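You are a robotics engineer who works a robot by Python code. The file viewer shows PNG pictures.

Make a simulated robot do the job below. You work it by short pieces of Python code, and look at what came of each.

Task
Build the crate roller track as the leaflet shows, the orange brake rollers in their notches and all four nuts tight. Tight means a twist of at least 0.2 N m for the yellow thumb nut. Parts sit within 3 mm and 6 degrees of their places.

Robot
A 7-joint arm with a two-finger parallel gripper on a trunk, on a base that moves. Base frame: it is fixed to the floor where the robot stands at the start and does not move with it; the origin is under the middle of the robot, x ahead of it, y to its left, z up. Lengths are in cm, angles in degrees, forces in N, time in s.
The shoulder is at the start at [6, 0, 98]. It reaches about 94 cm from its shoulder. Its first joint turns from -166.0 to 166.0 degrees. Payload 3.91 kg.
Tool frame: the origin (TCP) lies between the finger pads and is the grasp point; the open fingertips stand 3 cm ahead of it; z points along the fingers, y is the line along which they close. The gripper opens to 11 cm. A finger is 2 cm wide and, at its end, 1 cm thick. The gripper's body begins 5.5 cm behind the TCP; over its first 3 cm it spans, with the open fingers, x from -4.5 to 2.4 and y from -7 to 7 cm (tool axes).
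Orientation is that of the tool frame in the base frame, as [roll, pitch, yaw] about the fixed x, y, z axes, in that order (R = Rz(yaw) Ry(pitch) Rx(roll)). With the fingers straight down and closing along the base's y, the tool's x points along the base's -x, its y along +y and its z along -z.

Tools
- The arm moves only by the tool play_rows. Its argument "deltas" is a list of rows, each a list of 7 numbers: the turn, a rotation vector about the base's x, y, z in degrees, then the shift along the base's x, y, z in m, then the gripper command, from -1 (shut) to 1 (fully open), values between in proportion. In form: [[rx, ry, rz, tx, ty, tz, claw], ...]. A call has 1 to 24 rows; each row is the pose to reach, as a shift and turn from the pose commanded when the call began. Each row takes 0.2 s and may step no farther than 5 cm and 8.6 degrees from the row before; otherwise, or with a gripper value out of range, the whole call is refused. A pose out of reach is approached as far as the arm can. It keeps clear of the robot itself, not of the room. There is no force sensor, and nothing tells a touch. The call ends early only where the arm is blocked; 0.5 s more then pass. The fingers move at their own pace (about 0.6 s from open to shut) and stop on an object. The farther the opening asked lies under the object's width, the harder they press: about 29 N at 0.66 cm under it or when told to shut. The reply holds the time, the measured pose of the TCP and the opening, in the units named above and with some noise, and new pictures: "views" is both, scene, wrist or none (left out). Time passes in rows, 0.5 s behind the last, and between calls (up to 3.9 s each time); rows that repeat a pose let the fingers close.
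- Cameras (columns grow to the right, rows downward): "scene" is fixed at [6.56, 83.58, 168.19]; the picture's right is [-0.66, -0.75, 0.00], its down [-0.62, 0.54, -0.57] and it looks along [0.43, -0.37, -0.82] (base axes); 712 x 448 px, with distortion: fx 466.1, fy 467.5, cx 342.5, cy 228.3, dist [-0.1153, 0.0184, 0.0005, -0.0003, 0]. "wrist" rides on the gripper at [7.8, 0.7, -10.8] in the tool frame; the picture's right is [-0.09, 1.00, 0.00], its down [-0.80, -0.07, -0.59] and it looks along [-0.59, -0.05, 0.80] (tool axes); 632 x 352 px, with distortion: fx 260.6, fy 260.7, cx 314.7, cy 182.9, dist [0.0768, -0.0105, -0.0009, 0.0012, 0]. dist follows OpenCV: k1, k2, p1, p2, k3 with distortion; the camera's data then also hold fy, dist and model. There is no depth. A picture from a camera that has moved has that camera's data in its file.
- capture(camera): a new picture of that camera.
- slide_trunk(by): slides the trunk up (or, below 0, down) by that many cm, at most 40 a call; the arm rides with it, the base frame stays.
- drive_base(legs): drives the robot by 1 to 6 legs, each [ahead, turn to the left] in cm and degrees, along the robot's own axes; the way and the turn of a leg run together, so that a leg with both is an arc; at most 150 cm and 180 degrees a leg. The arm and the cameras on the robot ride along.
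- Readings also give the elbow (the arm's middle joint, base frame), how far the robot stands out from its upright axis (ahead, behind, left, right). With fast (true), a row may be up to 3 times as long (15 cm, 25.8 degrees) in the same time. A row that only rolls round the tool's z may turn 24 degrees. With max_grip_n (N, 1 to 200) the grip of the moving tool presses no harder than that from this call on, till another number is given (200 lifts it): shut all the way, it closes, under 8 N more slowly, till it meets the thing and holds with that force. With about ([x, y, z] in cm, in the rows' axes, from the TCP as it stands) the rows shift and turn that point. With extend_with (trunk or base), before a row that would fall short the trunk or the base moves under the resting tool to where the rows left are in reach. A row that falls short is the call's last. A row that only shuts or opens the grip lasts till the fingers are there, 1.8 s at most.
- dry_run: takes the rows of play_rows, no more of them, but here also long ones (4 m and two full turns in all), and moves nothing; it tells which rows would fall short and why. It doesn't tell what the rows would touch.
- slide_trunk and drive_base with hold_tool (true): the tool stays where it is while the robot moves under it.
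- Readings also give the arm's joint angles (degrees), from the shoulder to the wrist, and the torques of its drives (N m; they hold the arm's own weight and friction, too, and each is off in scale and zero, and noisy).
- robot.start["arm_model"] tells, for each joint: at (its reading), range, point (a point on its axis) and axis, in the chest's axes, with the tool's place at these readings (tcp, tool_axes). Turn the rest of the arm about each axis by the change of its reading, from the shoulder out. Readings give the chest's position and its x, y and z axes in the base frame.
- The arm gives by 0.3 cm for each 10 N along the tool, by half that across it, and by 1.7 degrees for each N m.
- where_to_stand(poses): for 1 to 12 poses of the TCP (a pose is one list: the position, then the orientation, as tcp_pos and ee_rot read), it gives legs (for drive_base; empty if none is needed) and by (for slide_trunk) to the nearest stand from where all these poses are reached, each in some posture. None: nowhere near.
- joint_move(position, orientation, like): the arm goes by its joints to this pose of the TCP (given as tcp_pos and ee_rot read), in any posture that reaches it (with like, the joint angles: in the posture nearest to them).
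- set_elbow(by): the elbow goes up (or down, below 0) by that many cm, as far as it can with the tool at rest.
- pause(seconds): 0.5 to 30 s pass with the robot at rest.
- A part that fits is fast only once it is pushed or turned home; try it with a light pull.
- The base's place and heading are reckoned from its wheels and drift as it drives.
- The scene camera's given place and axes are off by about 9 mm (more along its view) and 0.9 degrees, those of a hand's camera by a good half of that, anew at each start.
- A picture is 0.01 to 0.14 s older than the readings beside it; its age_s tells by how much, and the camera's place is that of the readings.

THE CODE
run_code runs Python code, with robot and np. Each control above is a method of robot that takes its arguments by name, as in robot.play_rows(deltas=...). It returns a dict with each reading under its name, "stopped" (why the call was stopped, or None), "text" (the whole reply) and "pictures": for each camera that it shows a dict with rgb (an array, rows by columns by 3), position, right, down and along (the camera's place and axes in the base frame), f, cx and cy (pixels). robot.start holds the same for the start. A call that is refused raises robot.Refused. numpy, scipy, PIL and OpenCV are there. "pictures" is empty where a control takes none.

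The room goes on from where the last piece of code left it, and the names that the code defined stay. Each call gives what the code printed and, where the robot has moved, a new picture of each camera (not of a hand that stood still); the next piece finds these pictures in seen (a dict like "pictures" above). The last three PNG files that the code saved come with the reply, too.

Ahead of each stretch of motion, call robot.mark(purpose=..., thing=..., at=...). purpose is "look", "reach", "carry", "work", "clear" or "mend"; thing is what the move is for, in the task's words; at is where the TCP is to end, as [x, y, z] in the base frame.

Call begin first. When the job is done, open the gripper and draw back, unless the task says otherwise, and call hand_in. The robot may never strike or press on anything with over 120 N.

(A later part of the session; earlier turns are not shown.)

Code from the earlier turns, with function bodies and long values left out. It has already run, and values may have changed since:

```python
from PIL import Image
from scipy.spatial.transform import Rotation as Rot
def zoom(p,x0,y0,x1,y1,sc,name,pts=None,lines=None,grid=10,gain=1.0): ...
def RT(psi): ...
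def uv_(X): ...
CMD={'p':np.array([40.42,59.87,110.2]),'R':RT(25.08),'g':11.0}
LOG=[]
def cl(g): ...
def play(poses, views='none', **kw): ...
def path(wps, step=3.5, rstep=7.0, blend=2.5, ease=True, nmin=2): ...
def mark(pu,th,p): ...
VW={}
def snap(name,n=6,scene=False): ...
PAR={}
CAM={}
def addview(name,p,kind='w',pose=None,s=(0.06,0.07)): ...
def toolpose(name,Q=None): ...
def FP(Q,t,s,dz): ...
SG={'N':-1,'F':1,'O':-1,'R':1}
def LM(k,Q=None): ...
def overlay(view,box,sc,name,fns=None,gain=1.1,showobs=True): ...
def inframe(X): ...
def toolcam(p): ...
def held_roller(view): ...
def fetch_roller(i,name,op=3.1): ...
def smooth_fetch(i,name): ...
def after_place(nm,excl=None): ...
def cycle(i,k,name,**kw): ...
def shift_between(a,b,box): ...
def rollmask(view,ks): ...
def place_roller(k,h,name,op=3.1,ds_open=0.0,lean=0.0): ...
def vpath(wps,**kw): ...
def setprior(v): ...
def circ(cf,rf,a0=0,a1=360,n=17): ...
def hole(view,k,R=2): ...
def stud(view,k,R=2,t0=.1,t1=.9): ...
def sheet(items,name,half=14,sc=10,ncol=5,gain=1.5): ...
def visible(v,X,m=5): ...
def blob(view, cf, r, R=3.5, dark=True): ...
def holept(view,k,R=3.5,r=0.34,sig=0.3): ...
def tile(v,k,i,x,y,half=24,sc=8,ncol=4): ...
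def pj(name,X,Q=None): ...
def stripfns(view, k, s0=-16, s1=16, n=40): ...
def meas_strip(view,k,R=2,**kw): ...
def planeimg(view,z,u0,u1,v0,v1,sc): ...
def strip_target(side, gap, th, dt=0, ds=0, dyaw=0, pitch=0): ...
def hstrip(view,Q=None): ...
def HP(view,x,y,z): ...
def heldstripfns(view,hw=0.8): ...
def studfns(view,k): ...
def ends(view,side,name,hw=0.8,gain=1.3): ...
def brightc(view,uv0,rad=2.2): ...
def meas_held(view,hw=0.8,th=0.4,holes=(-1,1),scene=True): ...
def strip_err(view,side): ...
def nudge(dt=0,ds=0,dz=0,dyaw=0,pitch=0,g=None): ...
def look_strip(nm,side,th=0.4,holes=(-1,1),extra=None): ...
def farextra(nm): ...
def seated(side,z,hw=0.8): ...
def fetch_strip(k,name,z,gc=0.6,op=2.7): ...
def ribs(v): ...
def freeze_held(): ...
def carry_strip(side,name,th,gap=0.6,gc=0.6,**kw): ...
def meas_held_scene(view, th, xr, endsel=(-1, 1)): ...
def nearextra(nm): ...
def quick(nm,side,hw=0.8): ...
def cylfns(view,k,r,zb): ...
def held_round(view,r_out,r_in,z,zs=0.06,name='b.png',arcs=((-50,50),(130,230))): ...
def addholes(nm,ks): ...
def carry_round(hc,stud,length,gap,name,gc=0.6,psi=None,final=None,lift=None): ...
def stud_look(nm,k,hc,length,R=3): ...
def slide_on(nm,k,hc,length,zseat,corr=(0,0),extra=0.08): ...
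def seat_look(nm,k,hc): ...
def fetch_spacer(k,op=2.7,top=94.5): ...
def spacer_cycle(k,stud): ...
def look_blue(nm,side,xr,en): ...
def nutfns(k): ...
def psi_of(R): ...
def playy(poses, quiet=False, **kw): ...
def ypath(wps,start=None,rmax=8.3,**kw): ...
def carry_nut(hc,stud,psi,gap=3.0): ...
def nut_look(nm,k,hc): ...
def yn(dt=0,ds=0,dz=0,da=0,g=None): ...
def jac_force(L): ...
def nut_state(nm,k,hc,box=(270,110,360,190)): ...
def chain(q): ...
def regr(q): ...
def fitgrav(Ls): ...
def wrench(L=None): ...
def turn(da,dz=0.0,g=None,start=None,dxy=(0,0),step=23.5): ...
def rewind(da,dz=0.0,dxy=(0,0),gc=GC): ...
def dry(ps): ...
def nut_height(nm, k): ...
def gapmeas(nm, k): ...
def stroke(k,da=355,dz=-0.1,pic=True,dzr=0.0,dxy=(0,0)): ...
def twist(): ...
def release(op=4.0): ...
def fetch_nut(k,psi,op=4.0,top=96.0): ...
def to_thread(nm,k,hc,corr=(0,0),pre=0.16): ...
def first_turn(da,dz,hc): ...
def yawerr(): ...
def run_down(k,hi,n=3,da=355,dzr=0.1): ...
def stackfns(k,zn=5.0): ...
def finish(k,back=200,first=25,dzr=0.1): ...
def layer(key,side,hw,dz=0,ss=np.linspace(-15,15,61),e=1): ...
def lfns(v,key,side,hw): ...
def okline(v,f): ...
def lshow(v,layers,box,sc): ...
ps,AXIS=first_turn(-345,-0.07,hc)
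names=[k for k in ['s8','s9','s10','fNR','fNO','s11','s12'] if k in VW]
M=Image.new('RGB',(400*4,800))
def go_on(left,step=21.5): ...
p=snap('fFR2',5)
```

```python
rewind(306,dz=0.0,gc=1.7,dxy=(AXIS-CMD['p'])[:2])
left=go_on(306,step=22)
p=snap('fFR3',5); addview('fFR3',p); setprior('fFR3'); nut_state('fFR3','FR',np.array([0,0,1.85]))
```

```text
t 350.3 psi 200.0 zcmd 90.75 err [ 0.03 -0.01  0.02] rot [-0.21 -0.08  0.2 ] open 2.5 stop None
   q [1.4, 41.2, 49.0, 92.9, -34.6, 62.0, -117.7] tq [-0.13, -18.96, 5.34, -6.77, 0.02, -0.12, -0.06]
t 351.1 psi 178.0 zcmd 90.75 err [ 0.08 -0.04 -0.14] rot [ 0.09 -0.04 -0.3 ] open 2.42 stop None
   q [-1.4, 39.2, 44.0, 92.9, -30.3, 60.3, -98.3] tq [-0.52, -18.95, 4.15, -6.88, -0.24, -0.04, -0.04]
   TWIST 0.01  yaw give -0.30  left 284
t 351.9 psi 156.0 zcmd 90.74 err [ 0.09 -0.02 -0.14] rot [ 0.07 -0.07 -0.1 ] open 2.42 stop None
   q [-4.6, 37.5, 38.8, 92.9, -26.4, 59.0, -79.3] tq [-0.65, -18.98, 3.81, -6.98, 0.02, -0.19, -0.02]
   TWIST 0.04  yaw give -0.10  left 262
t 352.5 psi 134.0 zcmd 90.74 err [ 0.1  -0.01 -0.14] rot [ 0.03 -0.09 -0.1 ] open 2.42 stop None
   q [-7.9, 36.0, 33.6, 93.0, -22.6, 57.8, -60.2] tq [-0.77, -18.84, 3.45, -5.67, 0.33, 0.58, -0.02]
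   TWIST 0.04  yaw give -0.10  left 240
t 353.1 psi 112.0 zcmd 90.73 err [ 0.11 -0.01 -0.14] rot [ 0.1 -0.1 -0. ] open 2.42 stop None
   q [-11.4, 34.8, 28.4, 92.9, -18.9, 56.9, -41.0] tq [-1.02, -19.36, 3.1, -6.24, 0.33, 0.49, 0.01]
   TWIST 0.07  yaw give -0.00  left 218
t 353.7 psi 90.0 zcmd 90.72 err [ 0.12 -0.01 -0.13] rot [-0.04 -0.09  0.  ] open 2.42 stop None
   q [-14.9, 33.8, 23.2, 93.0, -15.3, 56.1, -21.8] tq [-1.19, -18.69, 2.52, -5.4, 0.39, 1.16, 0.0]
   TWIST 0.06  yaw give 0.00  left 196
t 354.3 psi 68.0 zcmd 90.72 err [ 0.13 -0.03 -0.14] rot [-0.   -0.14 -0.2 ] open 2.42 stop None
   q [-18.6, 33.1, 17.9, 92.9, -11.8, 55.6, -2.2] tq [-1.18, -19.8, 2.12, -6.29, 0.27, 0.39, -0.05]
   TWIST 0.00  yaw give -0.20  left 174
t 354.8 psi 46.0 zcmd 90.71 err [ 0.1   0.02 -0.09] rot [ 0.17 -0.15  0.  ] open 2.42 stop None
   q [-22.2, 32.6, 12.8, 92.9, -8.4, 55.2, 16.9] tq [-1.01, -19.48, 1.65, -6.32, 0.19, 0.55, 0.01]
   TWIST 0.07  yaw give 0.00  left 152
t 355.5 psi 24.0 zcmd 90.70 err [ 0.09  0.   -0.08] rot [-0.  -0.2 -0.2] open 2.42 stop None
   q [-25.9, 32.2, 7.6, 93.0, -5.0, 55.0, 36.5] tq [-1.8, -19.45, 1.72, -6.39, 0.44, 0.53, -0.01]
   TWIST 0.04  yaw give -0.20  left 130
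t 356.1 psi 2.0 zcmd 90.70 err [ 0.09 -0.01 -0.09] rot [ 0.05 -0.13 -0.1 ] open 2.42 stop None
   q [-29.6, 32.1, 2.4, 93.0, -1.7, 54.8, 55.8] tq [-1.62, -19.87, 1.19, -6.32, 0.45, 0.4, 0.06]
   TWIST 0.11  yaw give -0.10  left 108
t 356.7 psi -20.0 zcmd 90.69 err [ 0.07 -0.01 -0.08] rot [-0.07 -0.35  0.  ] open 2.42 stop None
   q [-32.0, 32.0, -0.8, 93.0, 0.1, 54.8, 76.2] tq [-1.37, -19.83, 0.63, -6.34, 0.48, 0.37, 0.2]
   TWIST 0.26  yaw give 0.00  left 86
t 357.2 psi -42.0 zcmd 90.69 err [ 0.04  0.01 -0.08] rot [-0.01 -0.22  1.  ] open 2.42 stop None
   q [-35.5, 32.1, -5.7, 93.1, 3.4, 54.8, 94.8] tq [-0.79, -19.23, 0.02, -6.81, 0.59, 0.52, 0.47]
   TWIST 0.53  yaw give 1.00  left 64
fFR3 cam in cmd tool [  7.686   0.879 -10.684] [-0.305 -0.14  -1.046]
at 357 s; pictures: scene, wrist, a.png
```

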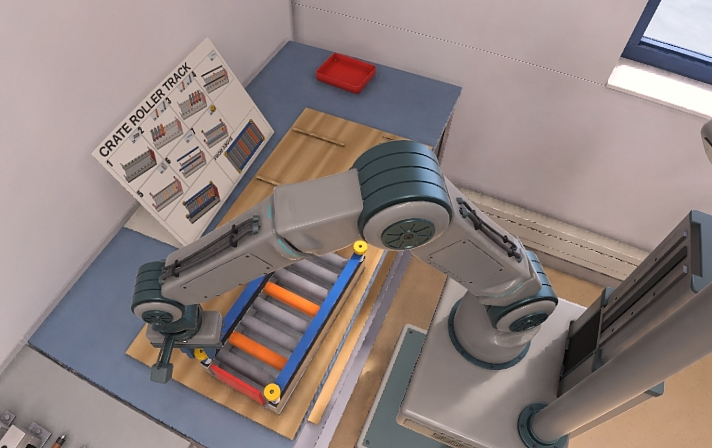

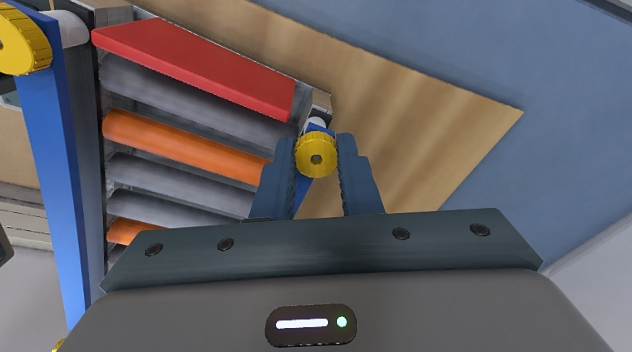

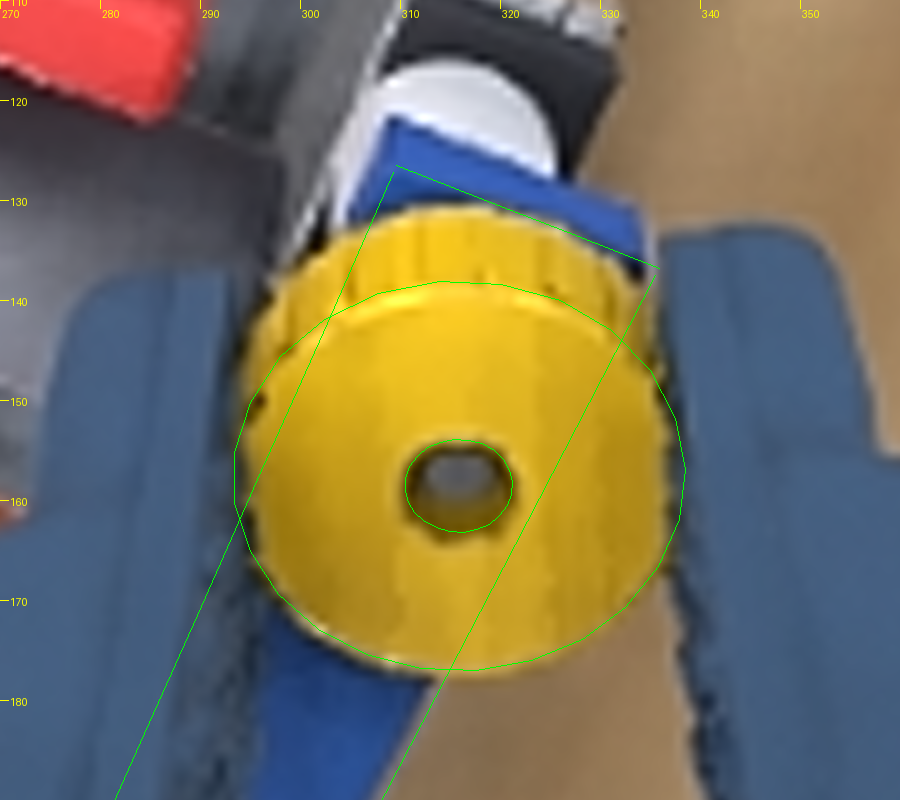

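```python
print(LOG[-1].keys())
for i,L in enumerate(LOG):
    r=L['r']
    if r['time_s']>170:
        p=np.array(r['tcp_pos']); 
        c=L.get('cmd',L)
        try: psi=c.get('psi'); g=c.get('g')
        except: psi=g=None
        print(i,'t %.1f'%r['time_s'],'uv',np.round(uv_(p),1),'psi',psi,'g',g,'open',r['opening'],'yaw',r['ee_rot'][2],'tw %.2f'%(r['joint torques'][6]+0.055))
print(list(VW.keys()))
```

```text
dict_keys(['p', 'R', 'g', 'psi', 'r'])
50 t 172.4 uv [72.  23.6 94.9] psi 200.0 g 1.8 open 2.49 yaw 20.0 tw 0.04
51 t 173.9 uv [71.9 23.5 91.5] psi 200.0 g 1.8 open 2.49 yaw 19.9 tw 0.03
52 t 174.7 uv [71.8 23.5 91.2] psi 200.0 g 1.8 open 2.49 yaw 19.9 tw 0.03
53 t 175.3 uv [71.8 23.5 90.9] psi 200.0 g 1.8 open 2.4 yaw 19.9 tw 0.06
54 t 178.7 uv [71.8 23.4 90.9] psi -110.0 g 1.8 open 2.4 yaw 70.1 tw 0.04
55 t 183.3 uv [71.8 23.5 90.8] psi 205.0 g 2.0 open 2.43 yaw 24.9 tw 0.04
56 t 186.8 uv [71.9 23.5 90.7] psi -150.0 g 2.0 open 2.43 yaw 29.8 tw 0.04
57 t 192.0 uv [71.8 23.5 90.8] psi 205.0 g 2.0 open 2.47 yaw 25.2 tw 0.00
58 t 195.7 uv [71.9 23.5 90.7] psi -150.0 g 2.0 open 2.46 yaw 29.9 tw 0.07
59 t 200.5 uv [71.8 23.4 90.5] psi 205.0 g 2.0 open 2.51 yaw 25.2 tw 0.00
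60 t 204.1 uv [71.9 23.5 90.5] psi -150.0 g 2.0 open 2.45 yaw 29.9 tw 0.06
61 t 208.9 uv [72.  23.5 90.6] psi 205.0 g 2.0 open 2.53 yaw 25.3 tw 0.04
62 t 210.8 uv [72.  23.6 90.5] psi 86.7 g 2.0 open 2.46 yaw -93.2 tw 0.23
63 t 211.8 uv [72.  23.5 90.5] psi 66.7 g 1.7 open 2.5 yaw -112.8 tw 0.39
64 t 216.5 uv [88.6 33.6 82. ] psi 150.0 g 1.8 open 2.55 yaw -30.0 tw -0.00
65 t 220.1 uv [57.1 24.4 94.9] psi 205.00000000000003 g 1.8 open 2.55 yaw 25.1 tw -0.03
66 t 221.7 uv [57.  24.5 91.1] psi 205.00000000000003 g 1.8 open 2.56 yaw 25.3 tw -0.00
67 t 225.2 uv [57.2 24.4 90.9] psi -144.99999999999997 g 1.8 open 2.41 yaw 35.1 tw 0.06
68 t 230.6 uv [57.2 24.5 90.9] psi 205.00000000000003 g 2.0 open 2.52 yaw 25.0 tw -0.00
69 t 234.2 uv [57.2 24.4 90.8] psi -144.99999999999997 g 2.0 open 2.52 yaw 34.8 tw 0.04
70 t 239.3 uv [57.3 24.4 90.8] psi 205.00000000000003 g 2.0 open 2.6 yaw 25.1 tw -0.03
71 t 243.1 uv [57.1 24.5 90.8] psi -144.99999999999997 g 2.0 open 2.54 yaw 34.9 tw -0.06
72 t 248.7 uv [57.1 24.5 90.8] psi 205.00000000000003 g 2.0 open 2.42 yaw 24.9 tw -0.08
73 t 252.5 uv [57.1 24.4 90.8] psi -144.99999999999997 g 2.0 open 2.55 yaw 35.0 tw 0.03
74 t 256.5 uv [57.1 24.3 90.8] psi 135.00000000000003 g 1.7 open 2.61 yaw -45.0 tw 0.06
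75 t 258.3 uv [57.1 24.4 90.7] psi 10.000000000000028 g 1.7 open 2.54 yaw -169.3 tw 0.36
76 t 263.7 uv [88.7 47.6 82.1] psi 149.99999999999997 g 4.0 open 4.05 yaw -30.1 tw -0.00
77 t 264.4 uv [88.7 47.6 82.1] psi 150.0 g 1.8 open 2.57 yaw -30.1 tw 0.03
78 t 268.1 uv [59.2 57.1 94.9] psi 248.0 g 1.8 open 2.57 yaw 67.8 tw 0.04
79 t 269.7 uv [59.  56.8 91. ] psi 248.0 g 1.8 open 2.55 yaw 67.8 tw -0.00
80 t 273.5 uv [59.2 57.  90.8] psi -107.0 g 1.8 open 2.41 yaw 73.0 tw -0.03
81 t 278.3 uv [59.2 57.1 91. ] psi 260.0 g 2.0 open 2.5 yaw 80.0 tw 0.00
82 t 281.9 uv [59.1 57.  90.9] psi -95.0 g 2.0 open 2.45 yaw 85.0 tw -0.08
83 t 287.1 uv [59.3 56.9 90.7] psi 260.0 g 2.0 open 2.45 yaw 80.3 tw 0.01
84 t 290.9 uv [59.3 57.  90.7] psi -95.0 g 2.0 open 2.58 yaw 85.1 tw -0.00
85 t 295.8 uv [59.3 57.1 90.7] psi 260.0 g 2.0 open 2.53 yaw 80.1 tw 0.03
86 t 299.4 uv [59.1 57.1 90.6] psi -95.0 g 2.0 open 2.63 yaw 85.3 tw 0.17
87 t 302.8 uv [59.3 57.  90.7] psi 105.0 g 1.7 open 2.5 yaw -74.7 tw 0.04
88 t 303.6 uv [59.2 57.  90.7] psi 80.0 g 1.7 open 2.57 yaw -99.7 tw 0.11
89 t 304.6 uv [59.2 57.1 90.7] psi 62.0 g 1.7 open 2.44 yaw -117.2 tw 0.48
90 t 309.3 uv [85.6 54.7 82.1] psi 150.0 g 1.8 open 2.61 yaw -30.1 tw 0.01
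91 t 313.1 uv [74.2 56.1 95. ] psi 244.99999999999997 g 1.8 open 2.61 yaw 65.1 tw 0.04
92 t 314.7 uv [74. 56. 91.] psi 244.99999999999997 g 1.8 open 2.61 yaw 65.1 tw 0.01
93 t 318.3 uv [74.  56.1 90.9] psi -100.00000000000003 g 1.8 open 2.61 yaw 80.1 tw 0.06
94 t 323.4 uv [73.9 56.  90.8] psi 244.99999999999997 g 2.0 open 2.47 yaw 65.0 tw 0.01
95 t 327.1 uv [73.9 55.9 90.7] psi -105.00000000000003 g 2.0 open 2.45 yaw 74.6 tw 0.07
96 t 331.9 uv [74.  56.  90.8] psi 244.99999999999997 g 2.0 open 2.52 yaw 65.3 tw 0.00
97 t 335.4 uv [74.  56.1 90.8] psi -105.00000000000003 g 2.0 open 2.46 yaw 74.8 tw 0.06
98 t 338.8 uv [74.  56.1 90.7] psi 94.99999999999997 g 1.7 open 2.6 yaw -84.9 tw 0.06
99 t 339.6 uv [74.  56.1 90.7] psi 69.99999999999997 g 1.7 open 2.6 yaw -110.0 tw 0.06
100 t 340.5 uv [74.  56.1 90.7] psi 51.99999999999997 g 1.7 open 2.6 yaw -128.1 tw 0.04
101 t 341.2 uv [74.  56.1 90.7] psi 33.99999999999997 g 1.7 open 2.6 yaw -146.0 tw 0.04
102 t 342.0 uv [74.  56.1 90.7] psi 15.999999999999972 g 1.7 open 2.6 yaw -164.2 tw 0.06
103 t 342.9 uv [74.  56.  90.7] psi -2.0000000000000284 g 1.7 open 2.6 yaw 178.0 tw 0.04
104 t 343.6 uv [74.  56.  90.7] psi -20.00000000000003 g 1.7 open 2.6 yaw 160.0 tw 0.06
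105 t 344.2 uv [74.  56.  90.7] psi -41.50000000000003 g 1.7 open 2.6 yaw 138.5 tw 0.06
106 t 344.9 uv [74.  56.  90.7] psi -63.00000000000003 g 1.7 open 2.6 yaw 116.8 tw 0.00
107 t 345.5 uv [74.  56.  90.7] psi -84.50000000000003 g 1.7 open 2.6 yaw 95.6 tw 0.04
108 t 346.1 uv [73.9 56.1 90.8] psi -106.00000000000003 g 1.7 open 2.6 yaw 73.7 tw 0.01
109 t 350.3 uv [73.9 56.1 90.8] psi 199.99999999999997 g 1.7 open 2.5 yaw 20.2 tw -0.00
110 t 351.1 uv [73.9 56.1 90.6] psi 177.99999999999997 g 1.7 open 2.42 yaw -2.3 tw 0.01
111 t 351.9 uv [74.  56.1 90.6] psi 155.99999999999997 g 1.7 open 2.42 yaw -24.1 tw 0.04
112 t 352.5 uv [74.  56.1 90.6] psi 133.99999999999997 g 1.7 open 2.42 yaw -46.1 tw 0.04
113 t 353.1 uv [74.  56.1 90.6] psi 111.99999999999997 g 1.7 open 2.42 yaw -68.0 tw 0.07
114 t 353.7 uv [74.  56.1 90.6] psi 89.99999999999997 g 1.7 open 2.42 yaw -90.0 tw 0.06
115 t 354.3 uv [74.  56.1 90.6] psi 67.99999999999997 g 1.7 open 2.42 yaw -112.2 tw 0.00
116 t 354.8 uv [74.  56.1 90.6] psi 45.99999999999997 g 1.7 open 2.42 yaw -134.0 tw 0.07
117 t 355.5 uv [74.  56.1 90.6] psi 23.99999999999997 g 1.7 open 2.42 yaw -156.2 tw 0.04
118 t 356.1 uv [74.  56.1 90.6] psi 1.9999999999999716 g 1.7 open 2.42 yaw -178.1 tw 0.11
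119 t 356.7 uv [73.9 56.1 90.6] psi -20.00000000000003 g 1.7 open 2.42 yaw 160.0 tw 0.26
120 t 357.2 uv [73.9 56.1 90.6] psi -42.00000000000003 g 1.7 open 2.42 yaw 139.0 tw 0.53
['A1', 'A1_s', 'G1', 'H1', 'H1_s', 'P1', 'G2', 'P2', 'G3', 'P3', 'G4', 'P4', 'G5', 'P5', 'G6', 'P6', 'G7', 'P7', 'G8', 'P8', 'K1h', 'K1h_s', 'K1g', 'K1g_s', 'K1p', 'K1p_s', 'K1q', 'K1q_s', 'K1r', 'K1r_s', 'K1s', 'K1s_s', 'K2g', 'K2g_s', 'K2p', 'K2p_s', 'K2r', 'K2r_s', 'K2s', 'K2s_s', 'sp1g', 'sp1p', 'sp1q', 'sp3g', 'sp3p', 'sp3q', 'sp2g', 'sp2p', 'sp2q', 'sp4g', 'sp4p', 'sp4q', 'B1g', 'B1p', 'B1p_s', 'B1q', 'B1q_s', 'B1r', 'B1r_s', 'B2g', 'B2g_s', 'B2p', 'B2p_s', 'B2r', 'B2r_s', 'B2s', 'B2s_s', 'nut1g', 'n1p', 'n1q', 'n1q_s', 'n1r', 'n1s', 'n1t', 'n1u', 'n1v', 's1', 's2', 's3', 's4', 'nut2g', 'n2p', 'n2q', 'n2r', 's5', 's6', 'nut3g', 'n3p', 'n3r', 's7', 's8', 's9', 'fNR', 'nut4g', 'n4p', 'n4t', 's11', 's12', 'fFR', 'fFR2', 'fFR3']
at 357 s; pictures: none, as the robot has not moved
```

```python
names=['n1t','n1u','n1v','s1','s2','s3','s4','n2q','n2r','s5','s6','n3r','s7','s8','s9','fNR','n4t','s11','s12','fFR','fFR2','fFR3']
from PIL import ImageDraw
M=Image.new('RGB',(280*6,280*4))
for i,v in enumerate(names):
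    z=zoom(VW[v],305,149,325,169,14,None,gain=1.9); ImageDraw.Draw(z).text((120,260),v,fill=(0,0,255)); M.paste(z,(280*(i%6),280*(i//6)))
M.save('b.png')
```

```text
at 357 s; pictures: b.png
```

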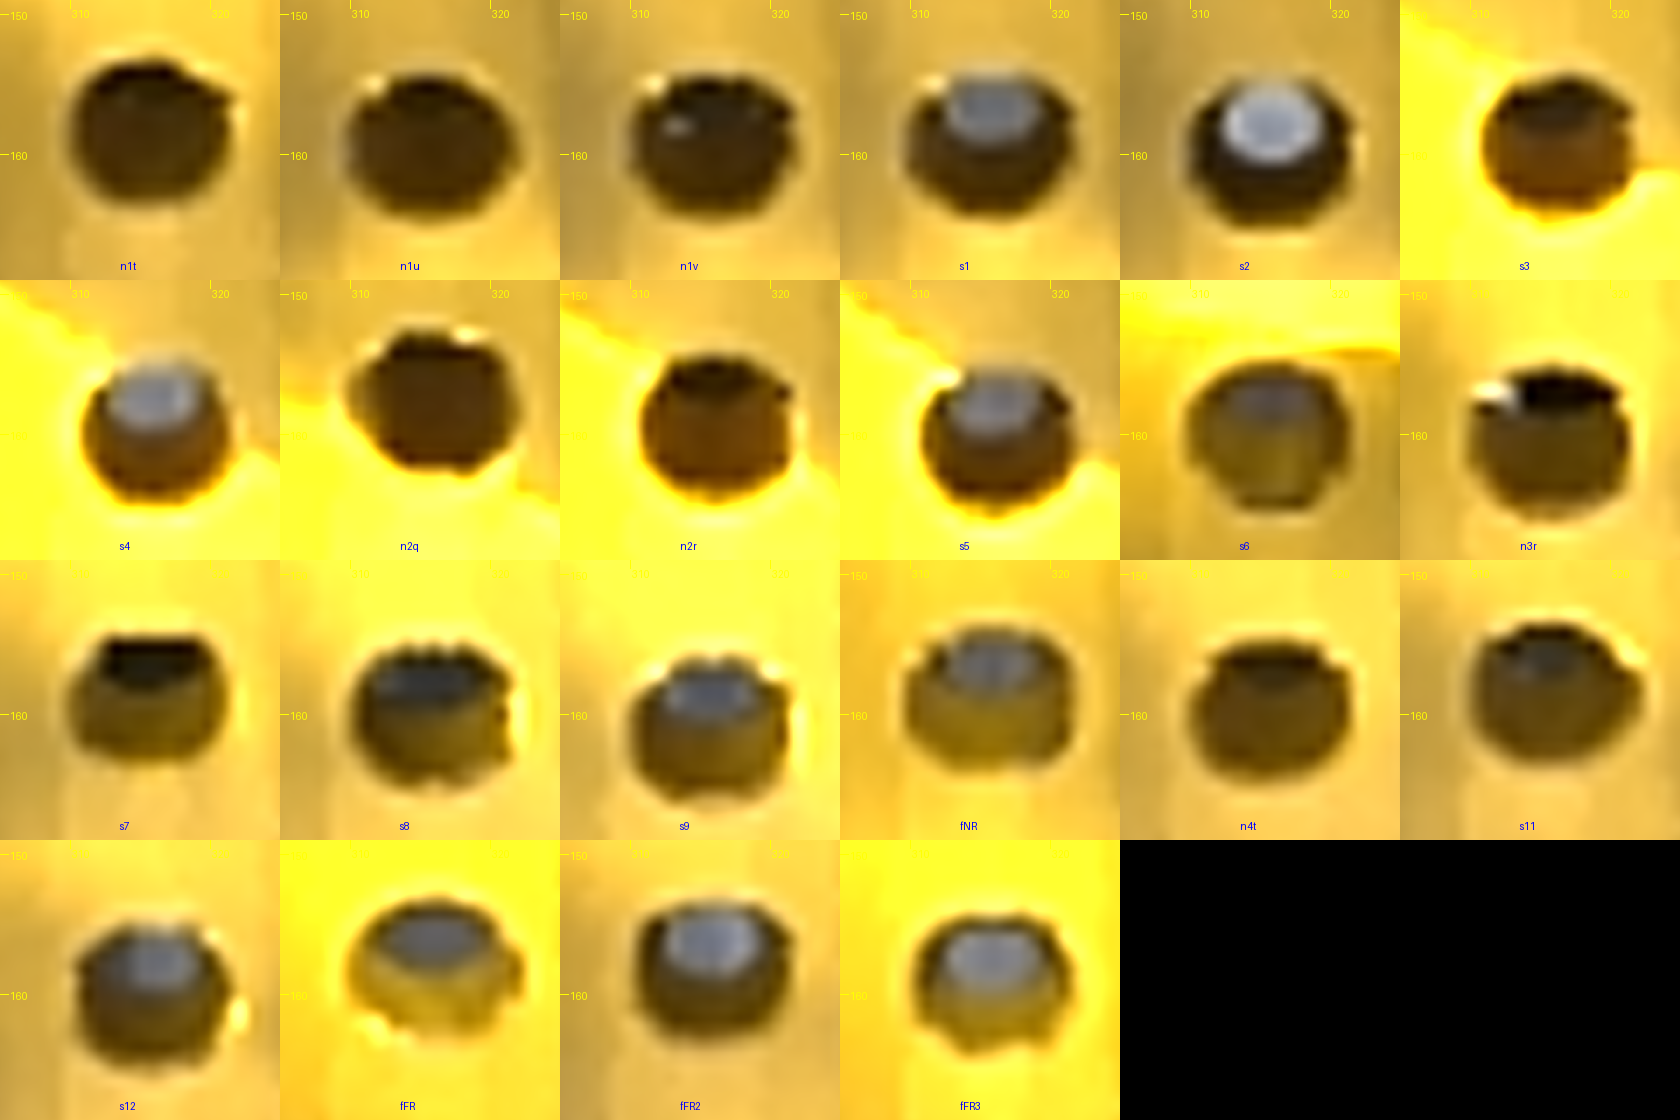

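```python
keys=list(VW.keys()); i0=keys.index('sp1g')
for v in keys[i0:]:
    if v.endswith('_s') or v not in CAM: continue
    try: t,R=toolpose(v)
    except Exception as e: print(v,'x',e); continue
    c=t+R@np.array([7.8,0.7,-10.8])
    out=[]
    for k in ['FO','NO','NR','FR']:
        X=LM(k)+[0,0,2.5]; d=X[0]-c
        if (R.T@d)@np.array([-0.59,-0.05,0.80])<=0: continue
        u,w=pj(v,X)[0]
        if 10<u<622 and 10<w<(215 if 100<u<540 else 300):
            el=np.degrees(np.arcsin(-d[2]/np.linalg.norm(d)))
            if el<50: out.append('%s px(%d,%d) el %d d %.0f'%(k,u,w,el,np.linalg.norm(d)))
    if out: print(v,out)
p=snap('fFR4',24); addview('fFR4',p); setprior('fFR4')
overlay('fFR4',(0,0,140,130),8,'a.png',[],gain=1.5,showobs=False)
```

```text
sp2p ['FO px(35,261) el 25 d 45']
nut1g ['FO px(569,282) el 23 d 17']
n1p ['NR px(44,261) el 25 d 45']
n1q ['NR px(15,289) el 21 d 43']
n1r ['NR px(12,293) el 21 d 43']
n1t ['NR px(16,65) el 24 d 37']
fFR3 ['NR px(47,32) el 48 d 20']
fFR4 cam in cmd tool [  7.686   0.879 -10.684] [-0.305 -0.14  -1.046]
at 357 s; pictures: a.png
```

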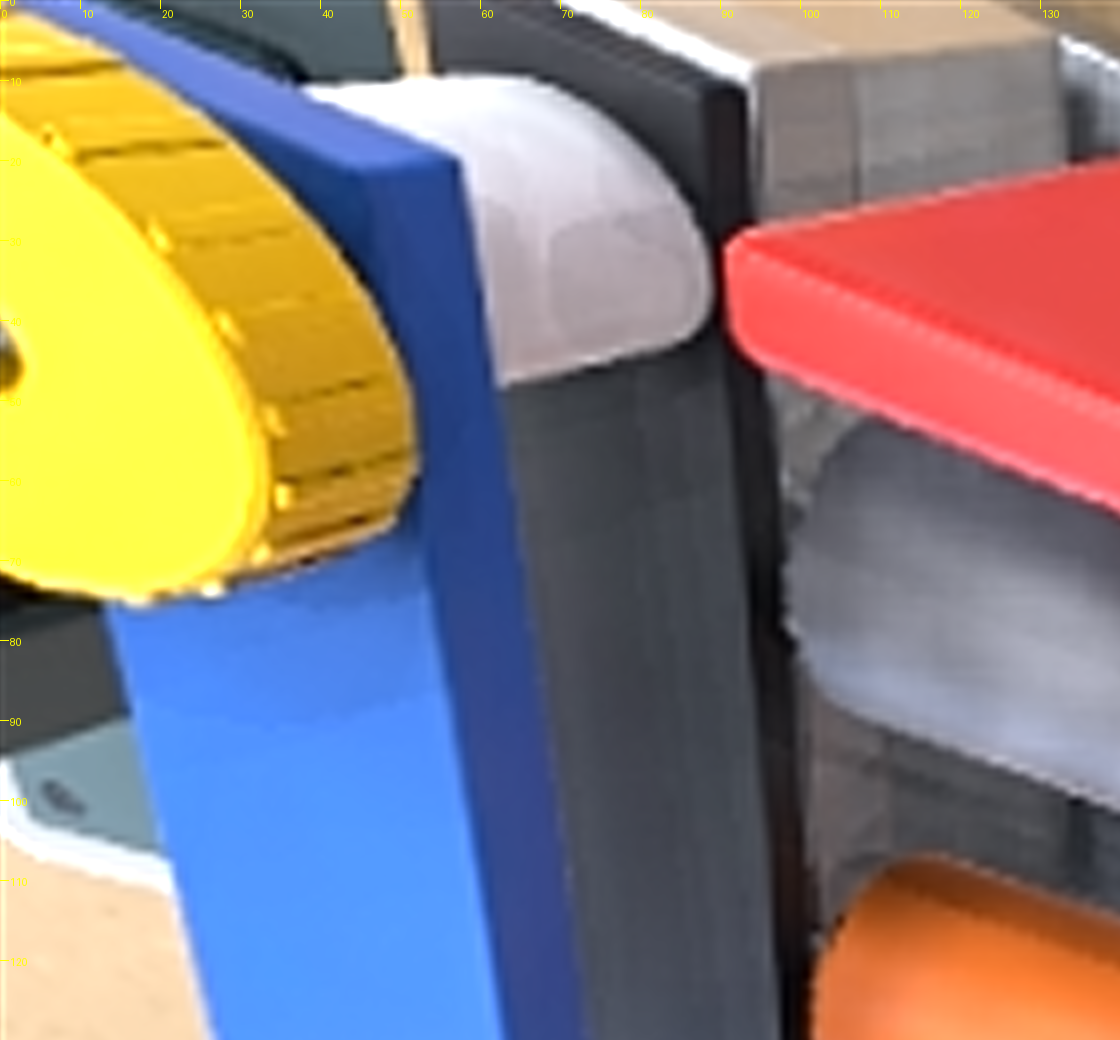

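```python
print({k:(np.round(v,3) if np.size(v)<20 else '...') for k,v in PAR.items() if not k.startswith('cam') and k not in VW and k[2:] not in VW})
overlay('fFR4',(0,0,140,130),8,'a.png',stackfns('NR',5.05)+seated(SG['N'],0.4,0.9)+seated(SG['N'],0.0,0.9),gain=1.5,showobs=False)
```

```text
{'he_t': array([  8.015,   0.561, -11.462]), 'he_r': array([-0.166,  0.065, -0.098]), 'fing': array([0.943, 0.068, 3.008]), 'frame': array([42.865, 63.74 , 20.947]), 'zt': array([83.688]), 'fd': array([16.309,  7.386,  4.793,  0.291]), 'nd': array([ 4.005,  0.708,  0.788,  0.409,  0.825, 17.627]), 'r1': array([52.991, 39.412, 24.686]), 'r2': array([54.71 , 35.624, 25.098]), 'r3': array([56.44 , 31.829, 24.811]), 'r4': array([58.195, 27.97 , 24.754]), 'r5': array([59.936, 24.143, 24.764]), 'r6': array([61.669, 20.33 , 24.429]), 'r7': array([63.441, 16.475, 24.511]), 'r8': array([65.206, 12.654, 24.259]), 'rd': array([79.978,  7.608,  1.244,  6.367,  0.307]), 'k1': array([ 70.393,  32.712, 114.484]), 'k2': array([ 73.707,  34.219, 114.48 ]), 'b1': array([ 77.027,  35.537, 114.492]), 'b2': array([ 80.454,  37.2  , 114.494]), 'zs': array([79.874, 80.2  , 80.278, 80.857]), 'nut1': array([63.883, 59.576]), 'nut2': array([66.636, 67.31 ]), 'nut3': array([60.868, 80.014]), 'nut4': array([55.058, 85.175]), 'sp1': array([59.766, 67.999]), 'sp2': array([56.885, 74.359]), 'sp3': array([53.187, 74.586]), 'sp4': array([53.99 , 80.741]), 'v_scene': array([-0.434, -1.469, -1.345, -0.432, -0.101, -0.149]), 'v_W0': array([ 0.129,  0.893,  0.021,  0.206, -0.006,  0.27 ]), 'v_W1': array([-0.012, -0.013, -0.   ,  0.023,  0.008, -0.01 ]), 'hr': array([0.  , 0.  , 2.45, 0.  ]), 'hd': array([ 0.36 ,  0.806, 17.4  ,  0.426,  0.65 ]), 'intr': array([ 0.   , -0.352, -0.139, -0.001]), 'hs': array([0.08, 0.  ,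 2.22, 0.08, 0.  ]), 'hw': array([0.9]), 'sb': array([ 0.  , 17.37]), 'hc': array([-0.095, -0.01 ,  1.865]), 'hb': array([-0.018,  0.029]), 'kw': array([0.8, 0.4]), 'bw': array([0.9, 0.8]), 'kF': array([0. , 0. , 0.4, 0. ]), 'kN': array([0. , 0. , 0.4, 0. ]), 'bF': array([0. , 0. , 3.4, 0. ]), 'bN': array([0.  , 0.  , 3.45, 0.  ])}
at 357 s; pictures: a.png
```

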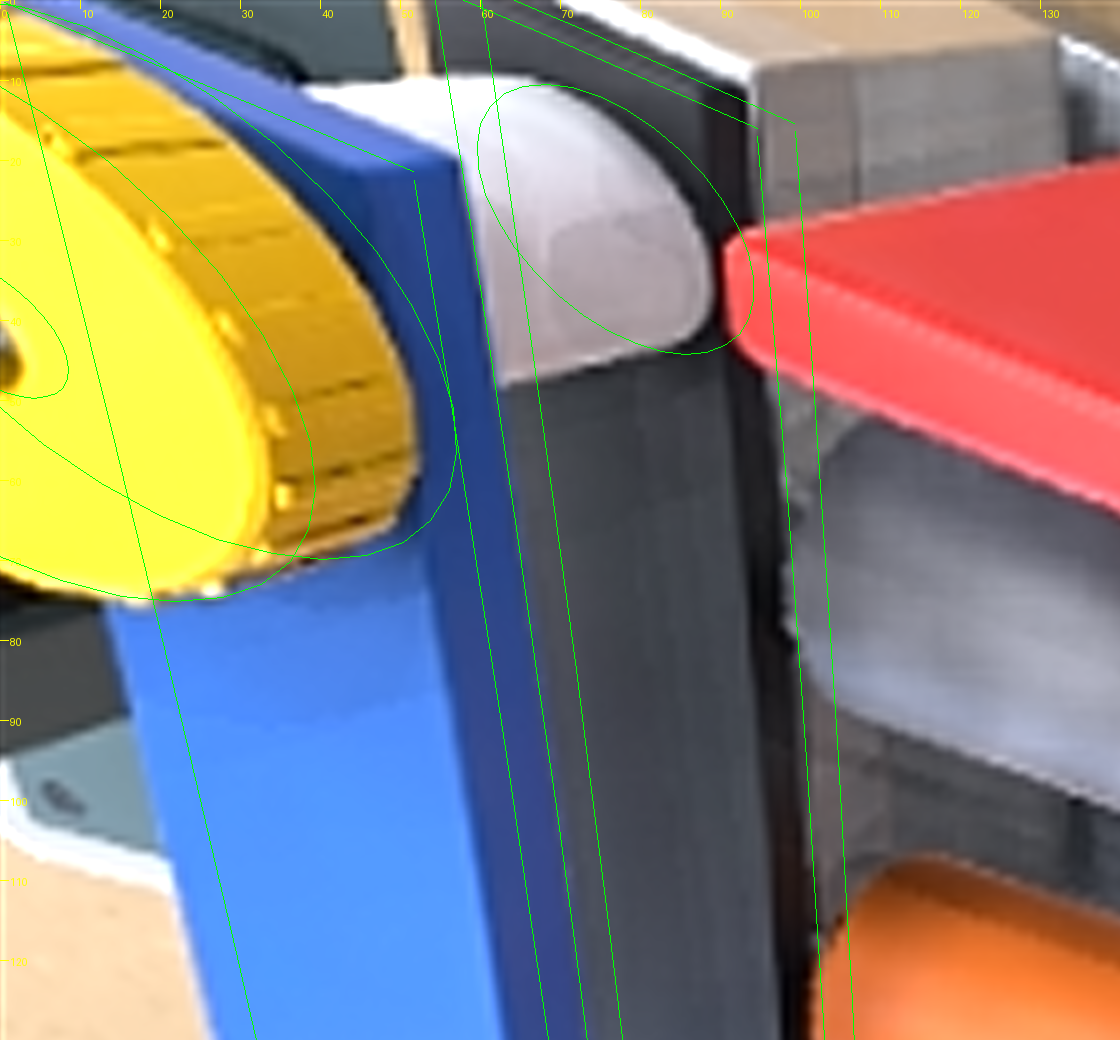

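```python
items=[('s1','FO'),('s2','FO'),('s5','NO'),('s6','NO'),('s9','NR'),('fNR','NR'),('s12','FR'),('fFR','FR'),('fFR2','FR'),('fFR3','FR'),('n2p','NO'),('n3p','NR')]
M=Image.new('RGB',(480*4,520*3))
for i,(v,k) in enumerate(items):
    z=zoom(VW[v],285,100,345,165,8,None,gain=1.5); ImageDraw.Draw(z).text((200,500),v+' '+k,fill=(0,0,255)); M.paste(z,(480*(i%4),520*(i//4)))
M.save('a.png')
```

```text
at 357 s; pictures: a.png
```

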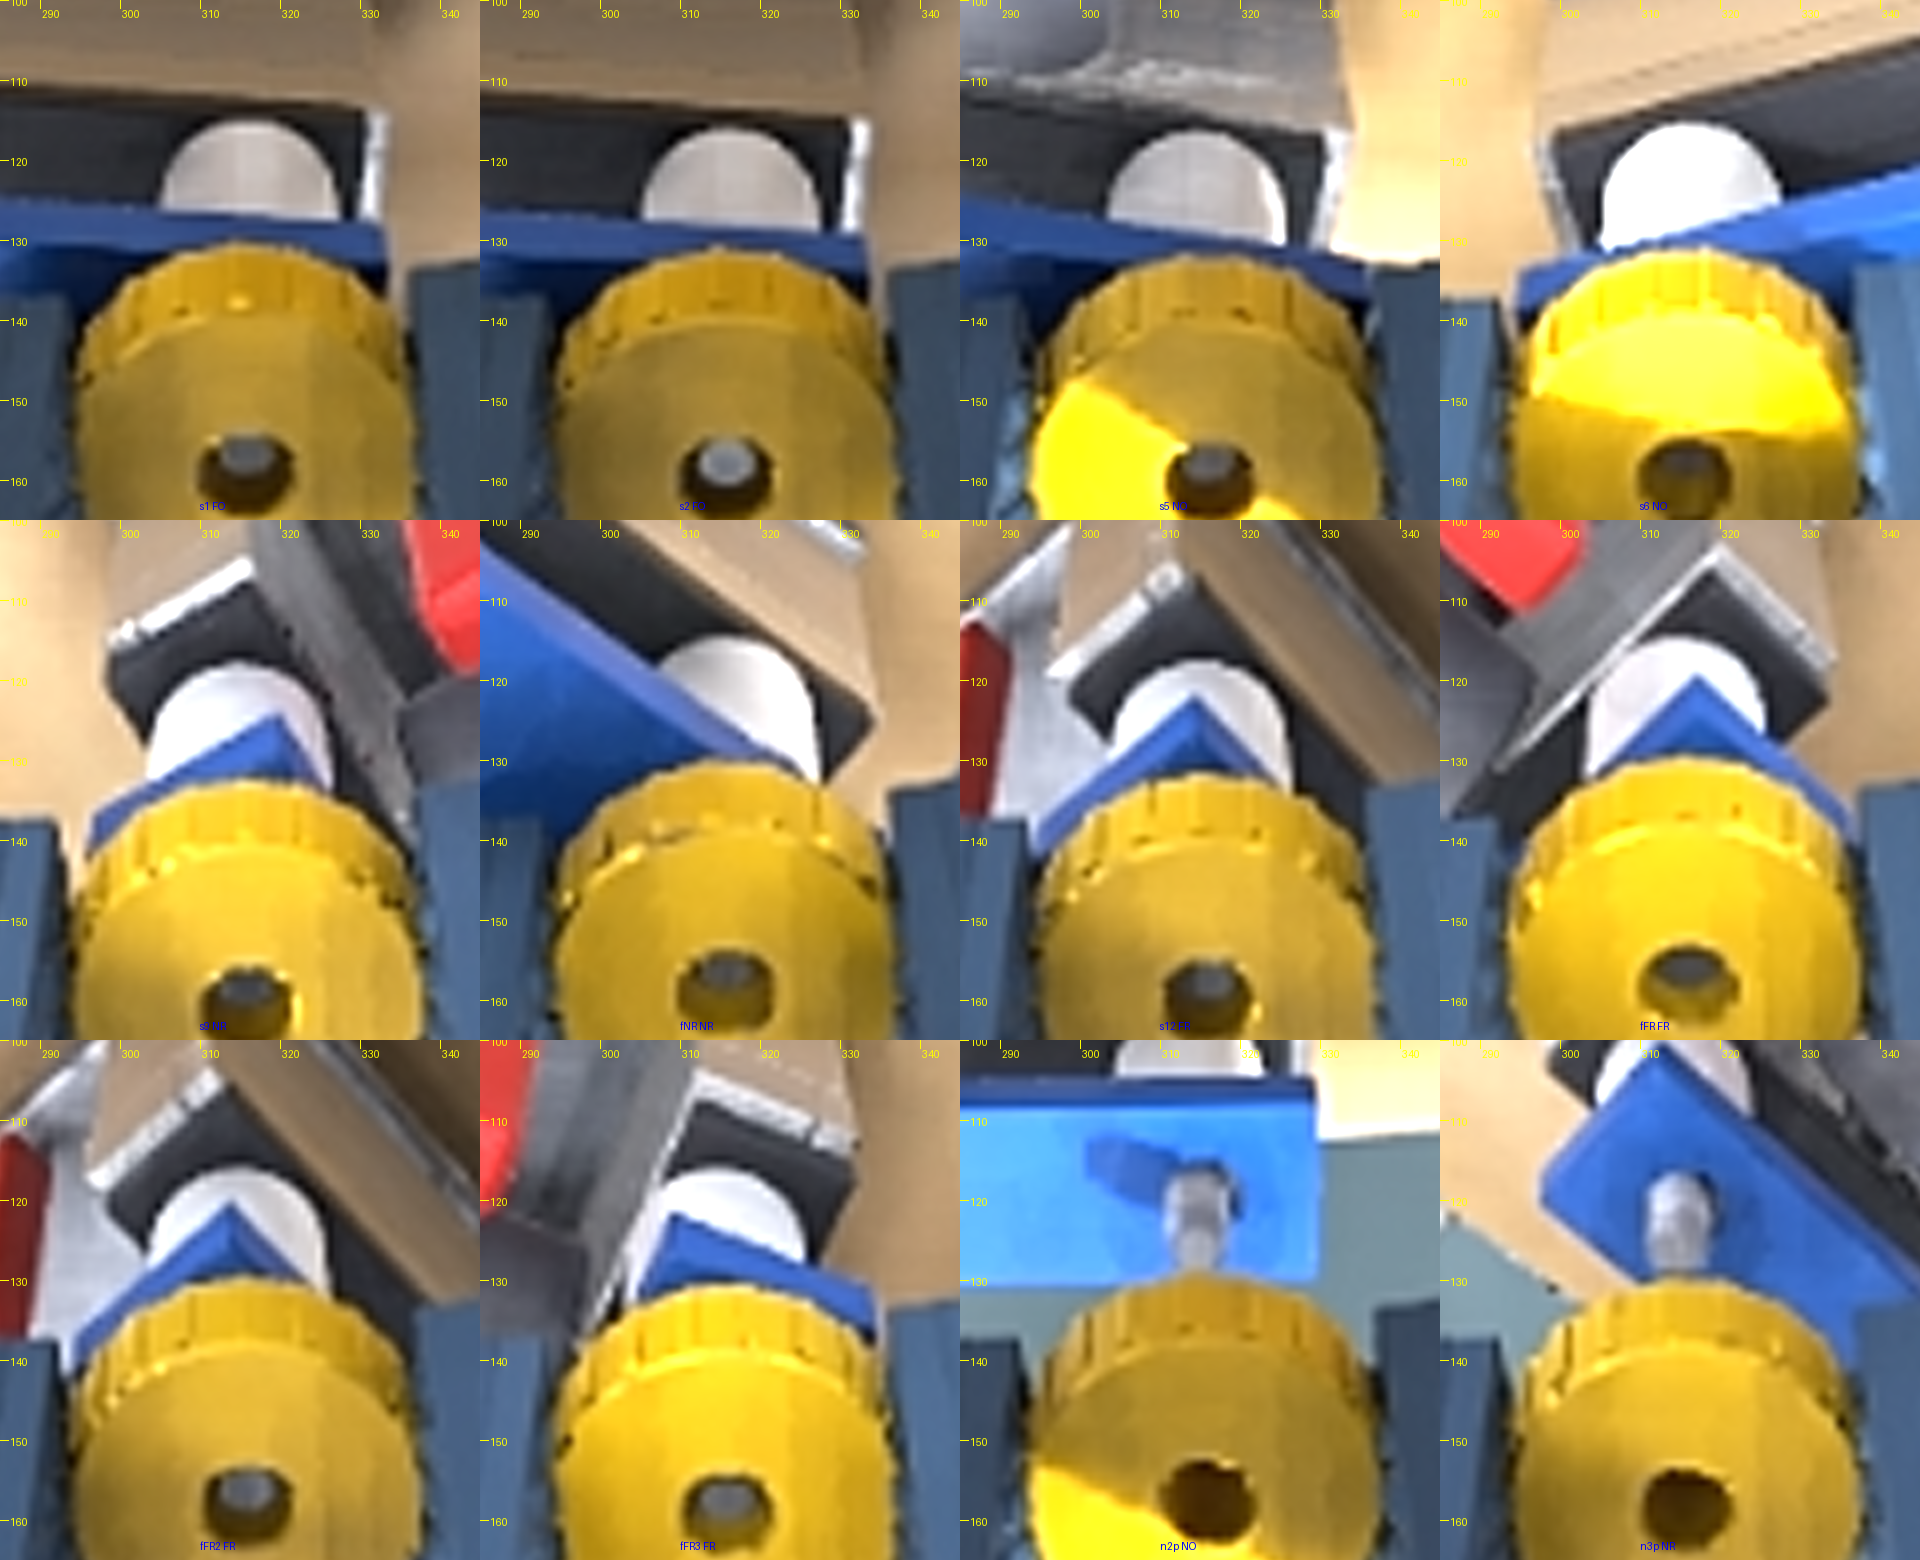

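```python
items=['n1p','n1q','n1t','n1u','s1','s2','n2p','n2q','n2r','s3','s5','s6']
M=Image.new('RGB',(320*6,480*2))
for i,v in enumerate(items):
    z=zoom(VW[v],297,90,337,150,8,None,gain=1.5); ImageDraw.Draw(z).text((120,460),v+' psi %.0f'%(np.degrees(np.arctan2(-CAM[v]['pose'][1][1,0],-CAM[v]['pose'][1][0,0]))),fill=(0,0,255)); M.paste(z,(320*(i%6),480*(i//6)))
M.save('a.png')
for v in items: print(v,np.round(uv_(CAM[v]['pose'][0]),2),VW[v]['r']['opening'])
```

```text
n1p [71.8  23.48 94.91] 2.49
n1q [71.73 23.47 91.56] 2.49
n1t [71.7  23.49 90.68] 2.4
n1u [71.71 23.48 90.88] 2.43
s1 [71.71 23.48 90.66] 2.46
s2 [71.71 23.48 90.56] 2.45
n2p [56.97 24.4  94.88] 2.55
n2q [56.95 24.41 90.81] 2.56
n2r [56.95 24.4  90.74] 2.41
s3 [57.02 24.41 90.82] 2.52
s5 [57.02 24.41 90.63] 2.55
s6 [57.02 24.41 90.62] 2.54
at 357 s; pictures: a.png
```

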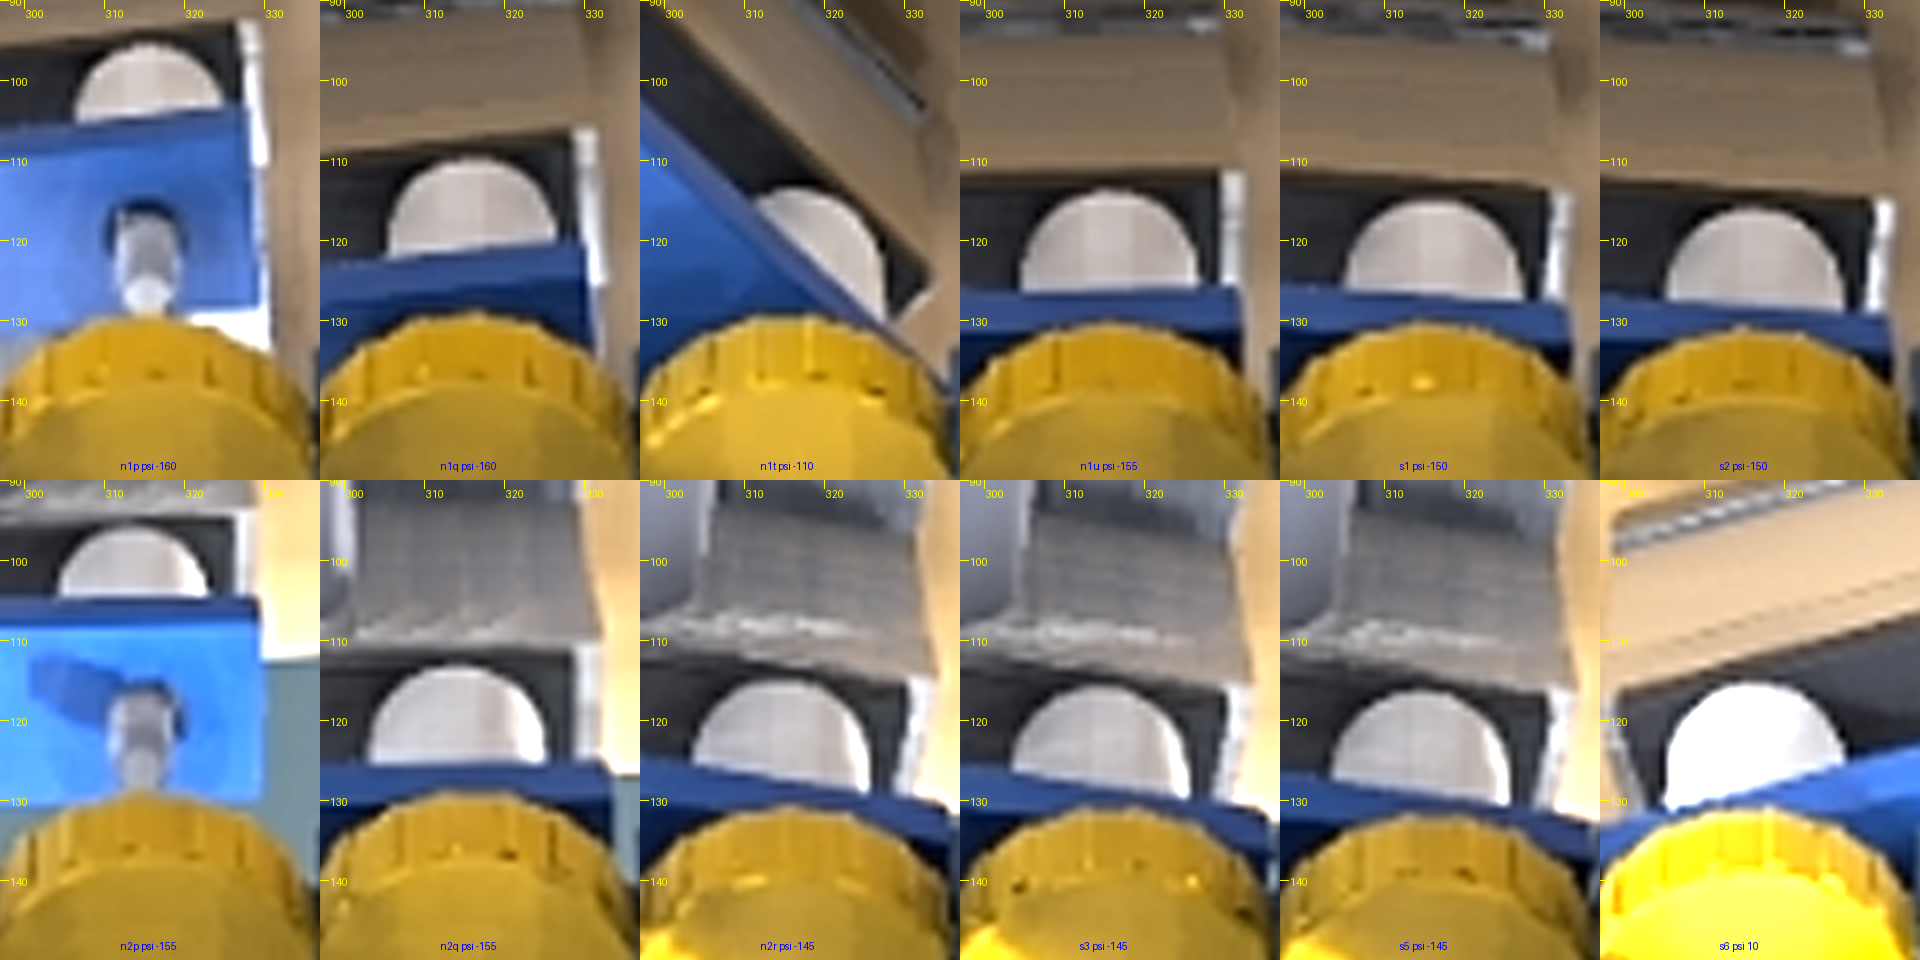

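```python
fy=PAR['frame'][2]; Tx=np.array([np.cos(np.radians(fy)),np.sin(np.radians(fy)),0]); Sx=np.array([-Tx[1],Tx[0],0])
def Rlook(tau): 
    R0=RT(fy-90); return Rot.from_rotvec(-np.radians(tau)*Tx).as_matrix()@R0
RL=Rlook(52); print(RL)
camw=FP(PAR,0,-16.31+13.0,8.0)[0]; pL=camw-RL@PAR['he_t']; print('look TCP',pL,inframe(pL))
p0=CMD['p'].copy(); R0=CMD['R'].copy()
mid=FP(PAR,0.5,-6,12.0)[0]
wps=[(p0+[0,0,5.0],R0,4.0),(mid,Rlook(38),4.0),(pL,RL,4.0)]
g0=CMD['g']; CMD['g']=4.0; ps=[(p0,R0,4.0)]+path(wps,blend=3.0); CMD['g']=g0
print(len(ps))
for p,R,g in ps:
    tip=p+R@[0,0,3]; c=p+R@PAR['he_t']
    print(np.round(inframe(p),1),'tip',np.round(inframe(tip),1),'cam',np.round(inframe(c),1))
rows=[[float(x) for x in np.r_[np.degrees(Rot.from_matrix(R@CMD['R'].T).as_rotvec()),(p-CMD['p'])/100,cl(g)]] for p,R,g in ps]
print(robot.dry_run(deltas=rows)['text'])
```

```text
[[-0.22   0.934  0.282]
 [ 0.575  0.358 -0.736]
 [-0.788  0.    -0.616]]
look TCP [48.518 47.405 90.947] [ -0.561 -17.277   7.259]
14
[ 7.3 16.3  7. ] tip [ 7.3 16.3  4. ] cam [ 4.1 23.7 18.5]
[ 7.3 16.3  8.6] tip [ 7.3 16.3  5.6] cam [ 4.1 23.7 20. ]
[ 7.  15.3 11.6] tip [ 7.  15.2  8.6] cam [ 3.9 23.1 22.8]
[ 6.  12.1 12. ] tip [ 6.  11.7  9. ] cam [ 3.2 21.1 22.4]
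[ 5.   8.8 12. ] tip [5.1 8.1 9.1] cam [ 2.6 18.9 21.4]
[ 4.   5.5 12. ] tip [4.1 4.5 9.2] cam [ 2.1 16.6 20.3]
[ 3.   2.2 12. ] tip [3.1 0.9 9.3] cam [ 1.7 14.1 19.2]
[ 2.  -1.1 12. ] tip [ 2.1 -2.6  9.4] cam [ 1.4 11.5 17.9]
[ 1.  -4.5 11.9] tip [ 1.  -6.2  9.5] cam [ 1.2  8.7 16.6]
[ 0.4 -7.8 11.2] tip [ 0.4 -9.7  8.9] cam [ 0.9  5.8 14.8]
[  0.  -10.9   9.9] tip [  0.  -13.    7.8] cam [ 0.6  2.8 12.6]
[ -0.3 -14.1   8.6] tip [ -0.3 -16.3   6.6] cam [ 0.3 -0.2 10.3]
[ -0.5 -16.3   7.7] tip [ -0.5 -18.7   5.8] cam [ 0.1 -2.4  8.7]
[ -0.6 -17.3   7.3] tip [ -0.6 -19.6   5.4] cam [ 0.  -3.3  8. ]
every row is in reach
at 357 s; pictures: scene, wrist
```

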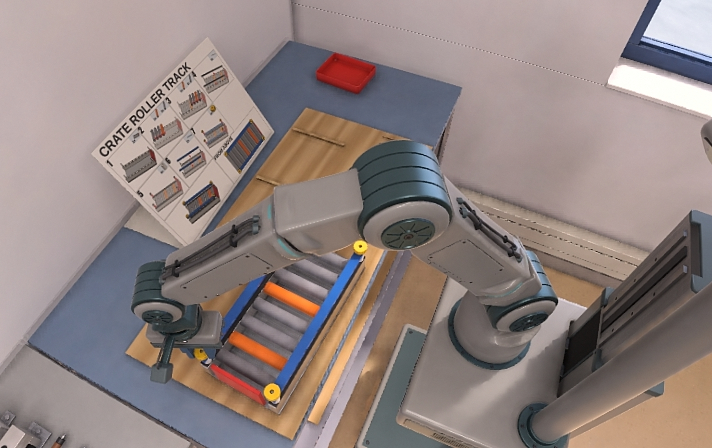

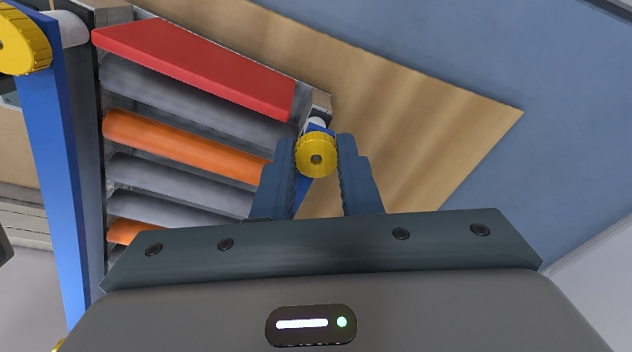

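```python
top=p0+[0,0,4.6]
mark('clear','yellow thumb nut',top)
r=play([(p0,R0,4.0),(p0+[0,0,1.8],R0,4.0),(top,R0,4.0)])
if not r['stopped']:
    mark('look','yellow thumb nuts on the blue rails',pL)
    r=play(path([(mid,Rlook(38),4.0),(pL,RL,4.0)],blend=3.0))
    p=snap('L1',24,scene=True); addview('L1',p); setprior('L1')
    zoom(VW['L1'],110,10,520,160,4,'a.png',gain=1.3)
```

```text
t 358.5 uvz [73.873 56.118 95.11 ] err [ 0.181  0.067 -0.176] rot [-0.064 -0.355 -0.099] open 4.03 stop None
   q [-36.0, 29.1, -6.3, 90.1, 3.2, 60.8, 96.1] tq [-0.41, -18.76, -0.4, -7.81, -0.13, 0.06, -0.02] chest z 97.96
t 361.4 uvz [63.833 23.043 90.79 ] err [ 0.025  0.027 -0.157] rot [ 0.395 -0.087  0.032] open 4.03 stop None
   q [-44.7, 25.4, -32.1, 127.5, -43.3, 57.9, 139.9] tq [0.38, -12.69, -2.48, -4.62, -0.63, 0.67, -0.08] chest z 97.96
L1 cam in cmd tool [  7.89    0.922 -10.801] [-0.059  0.273  0.092]
at 361 s; pictures: scene, wrist, a.png
```

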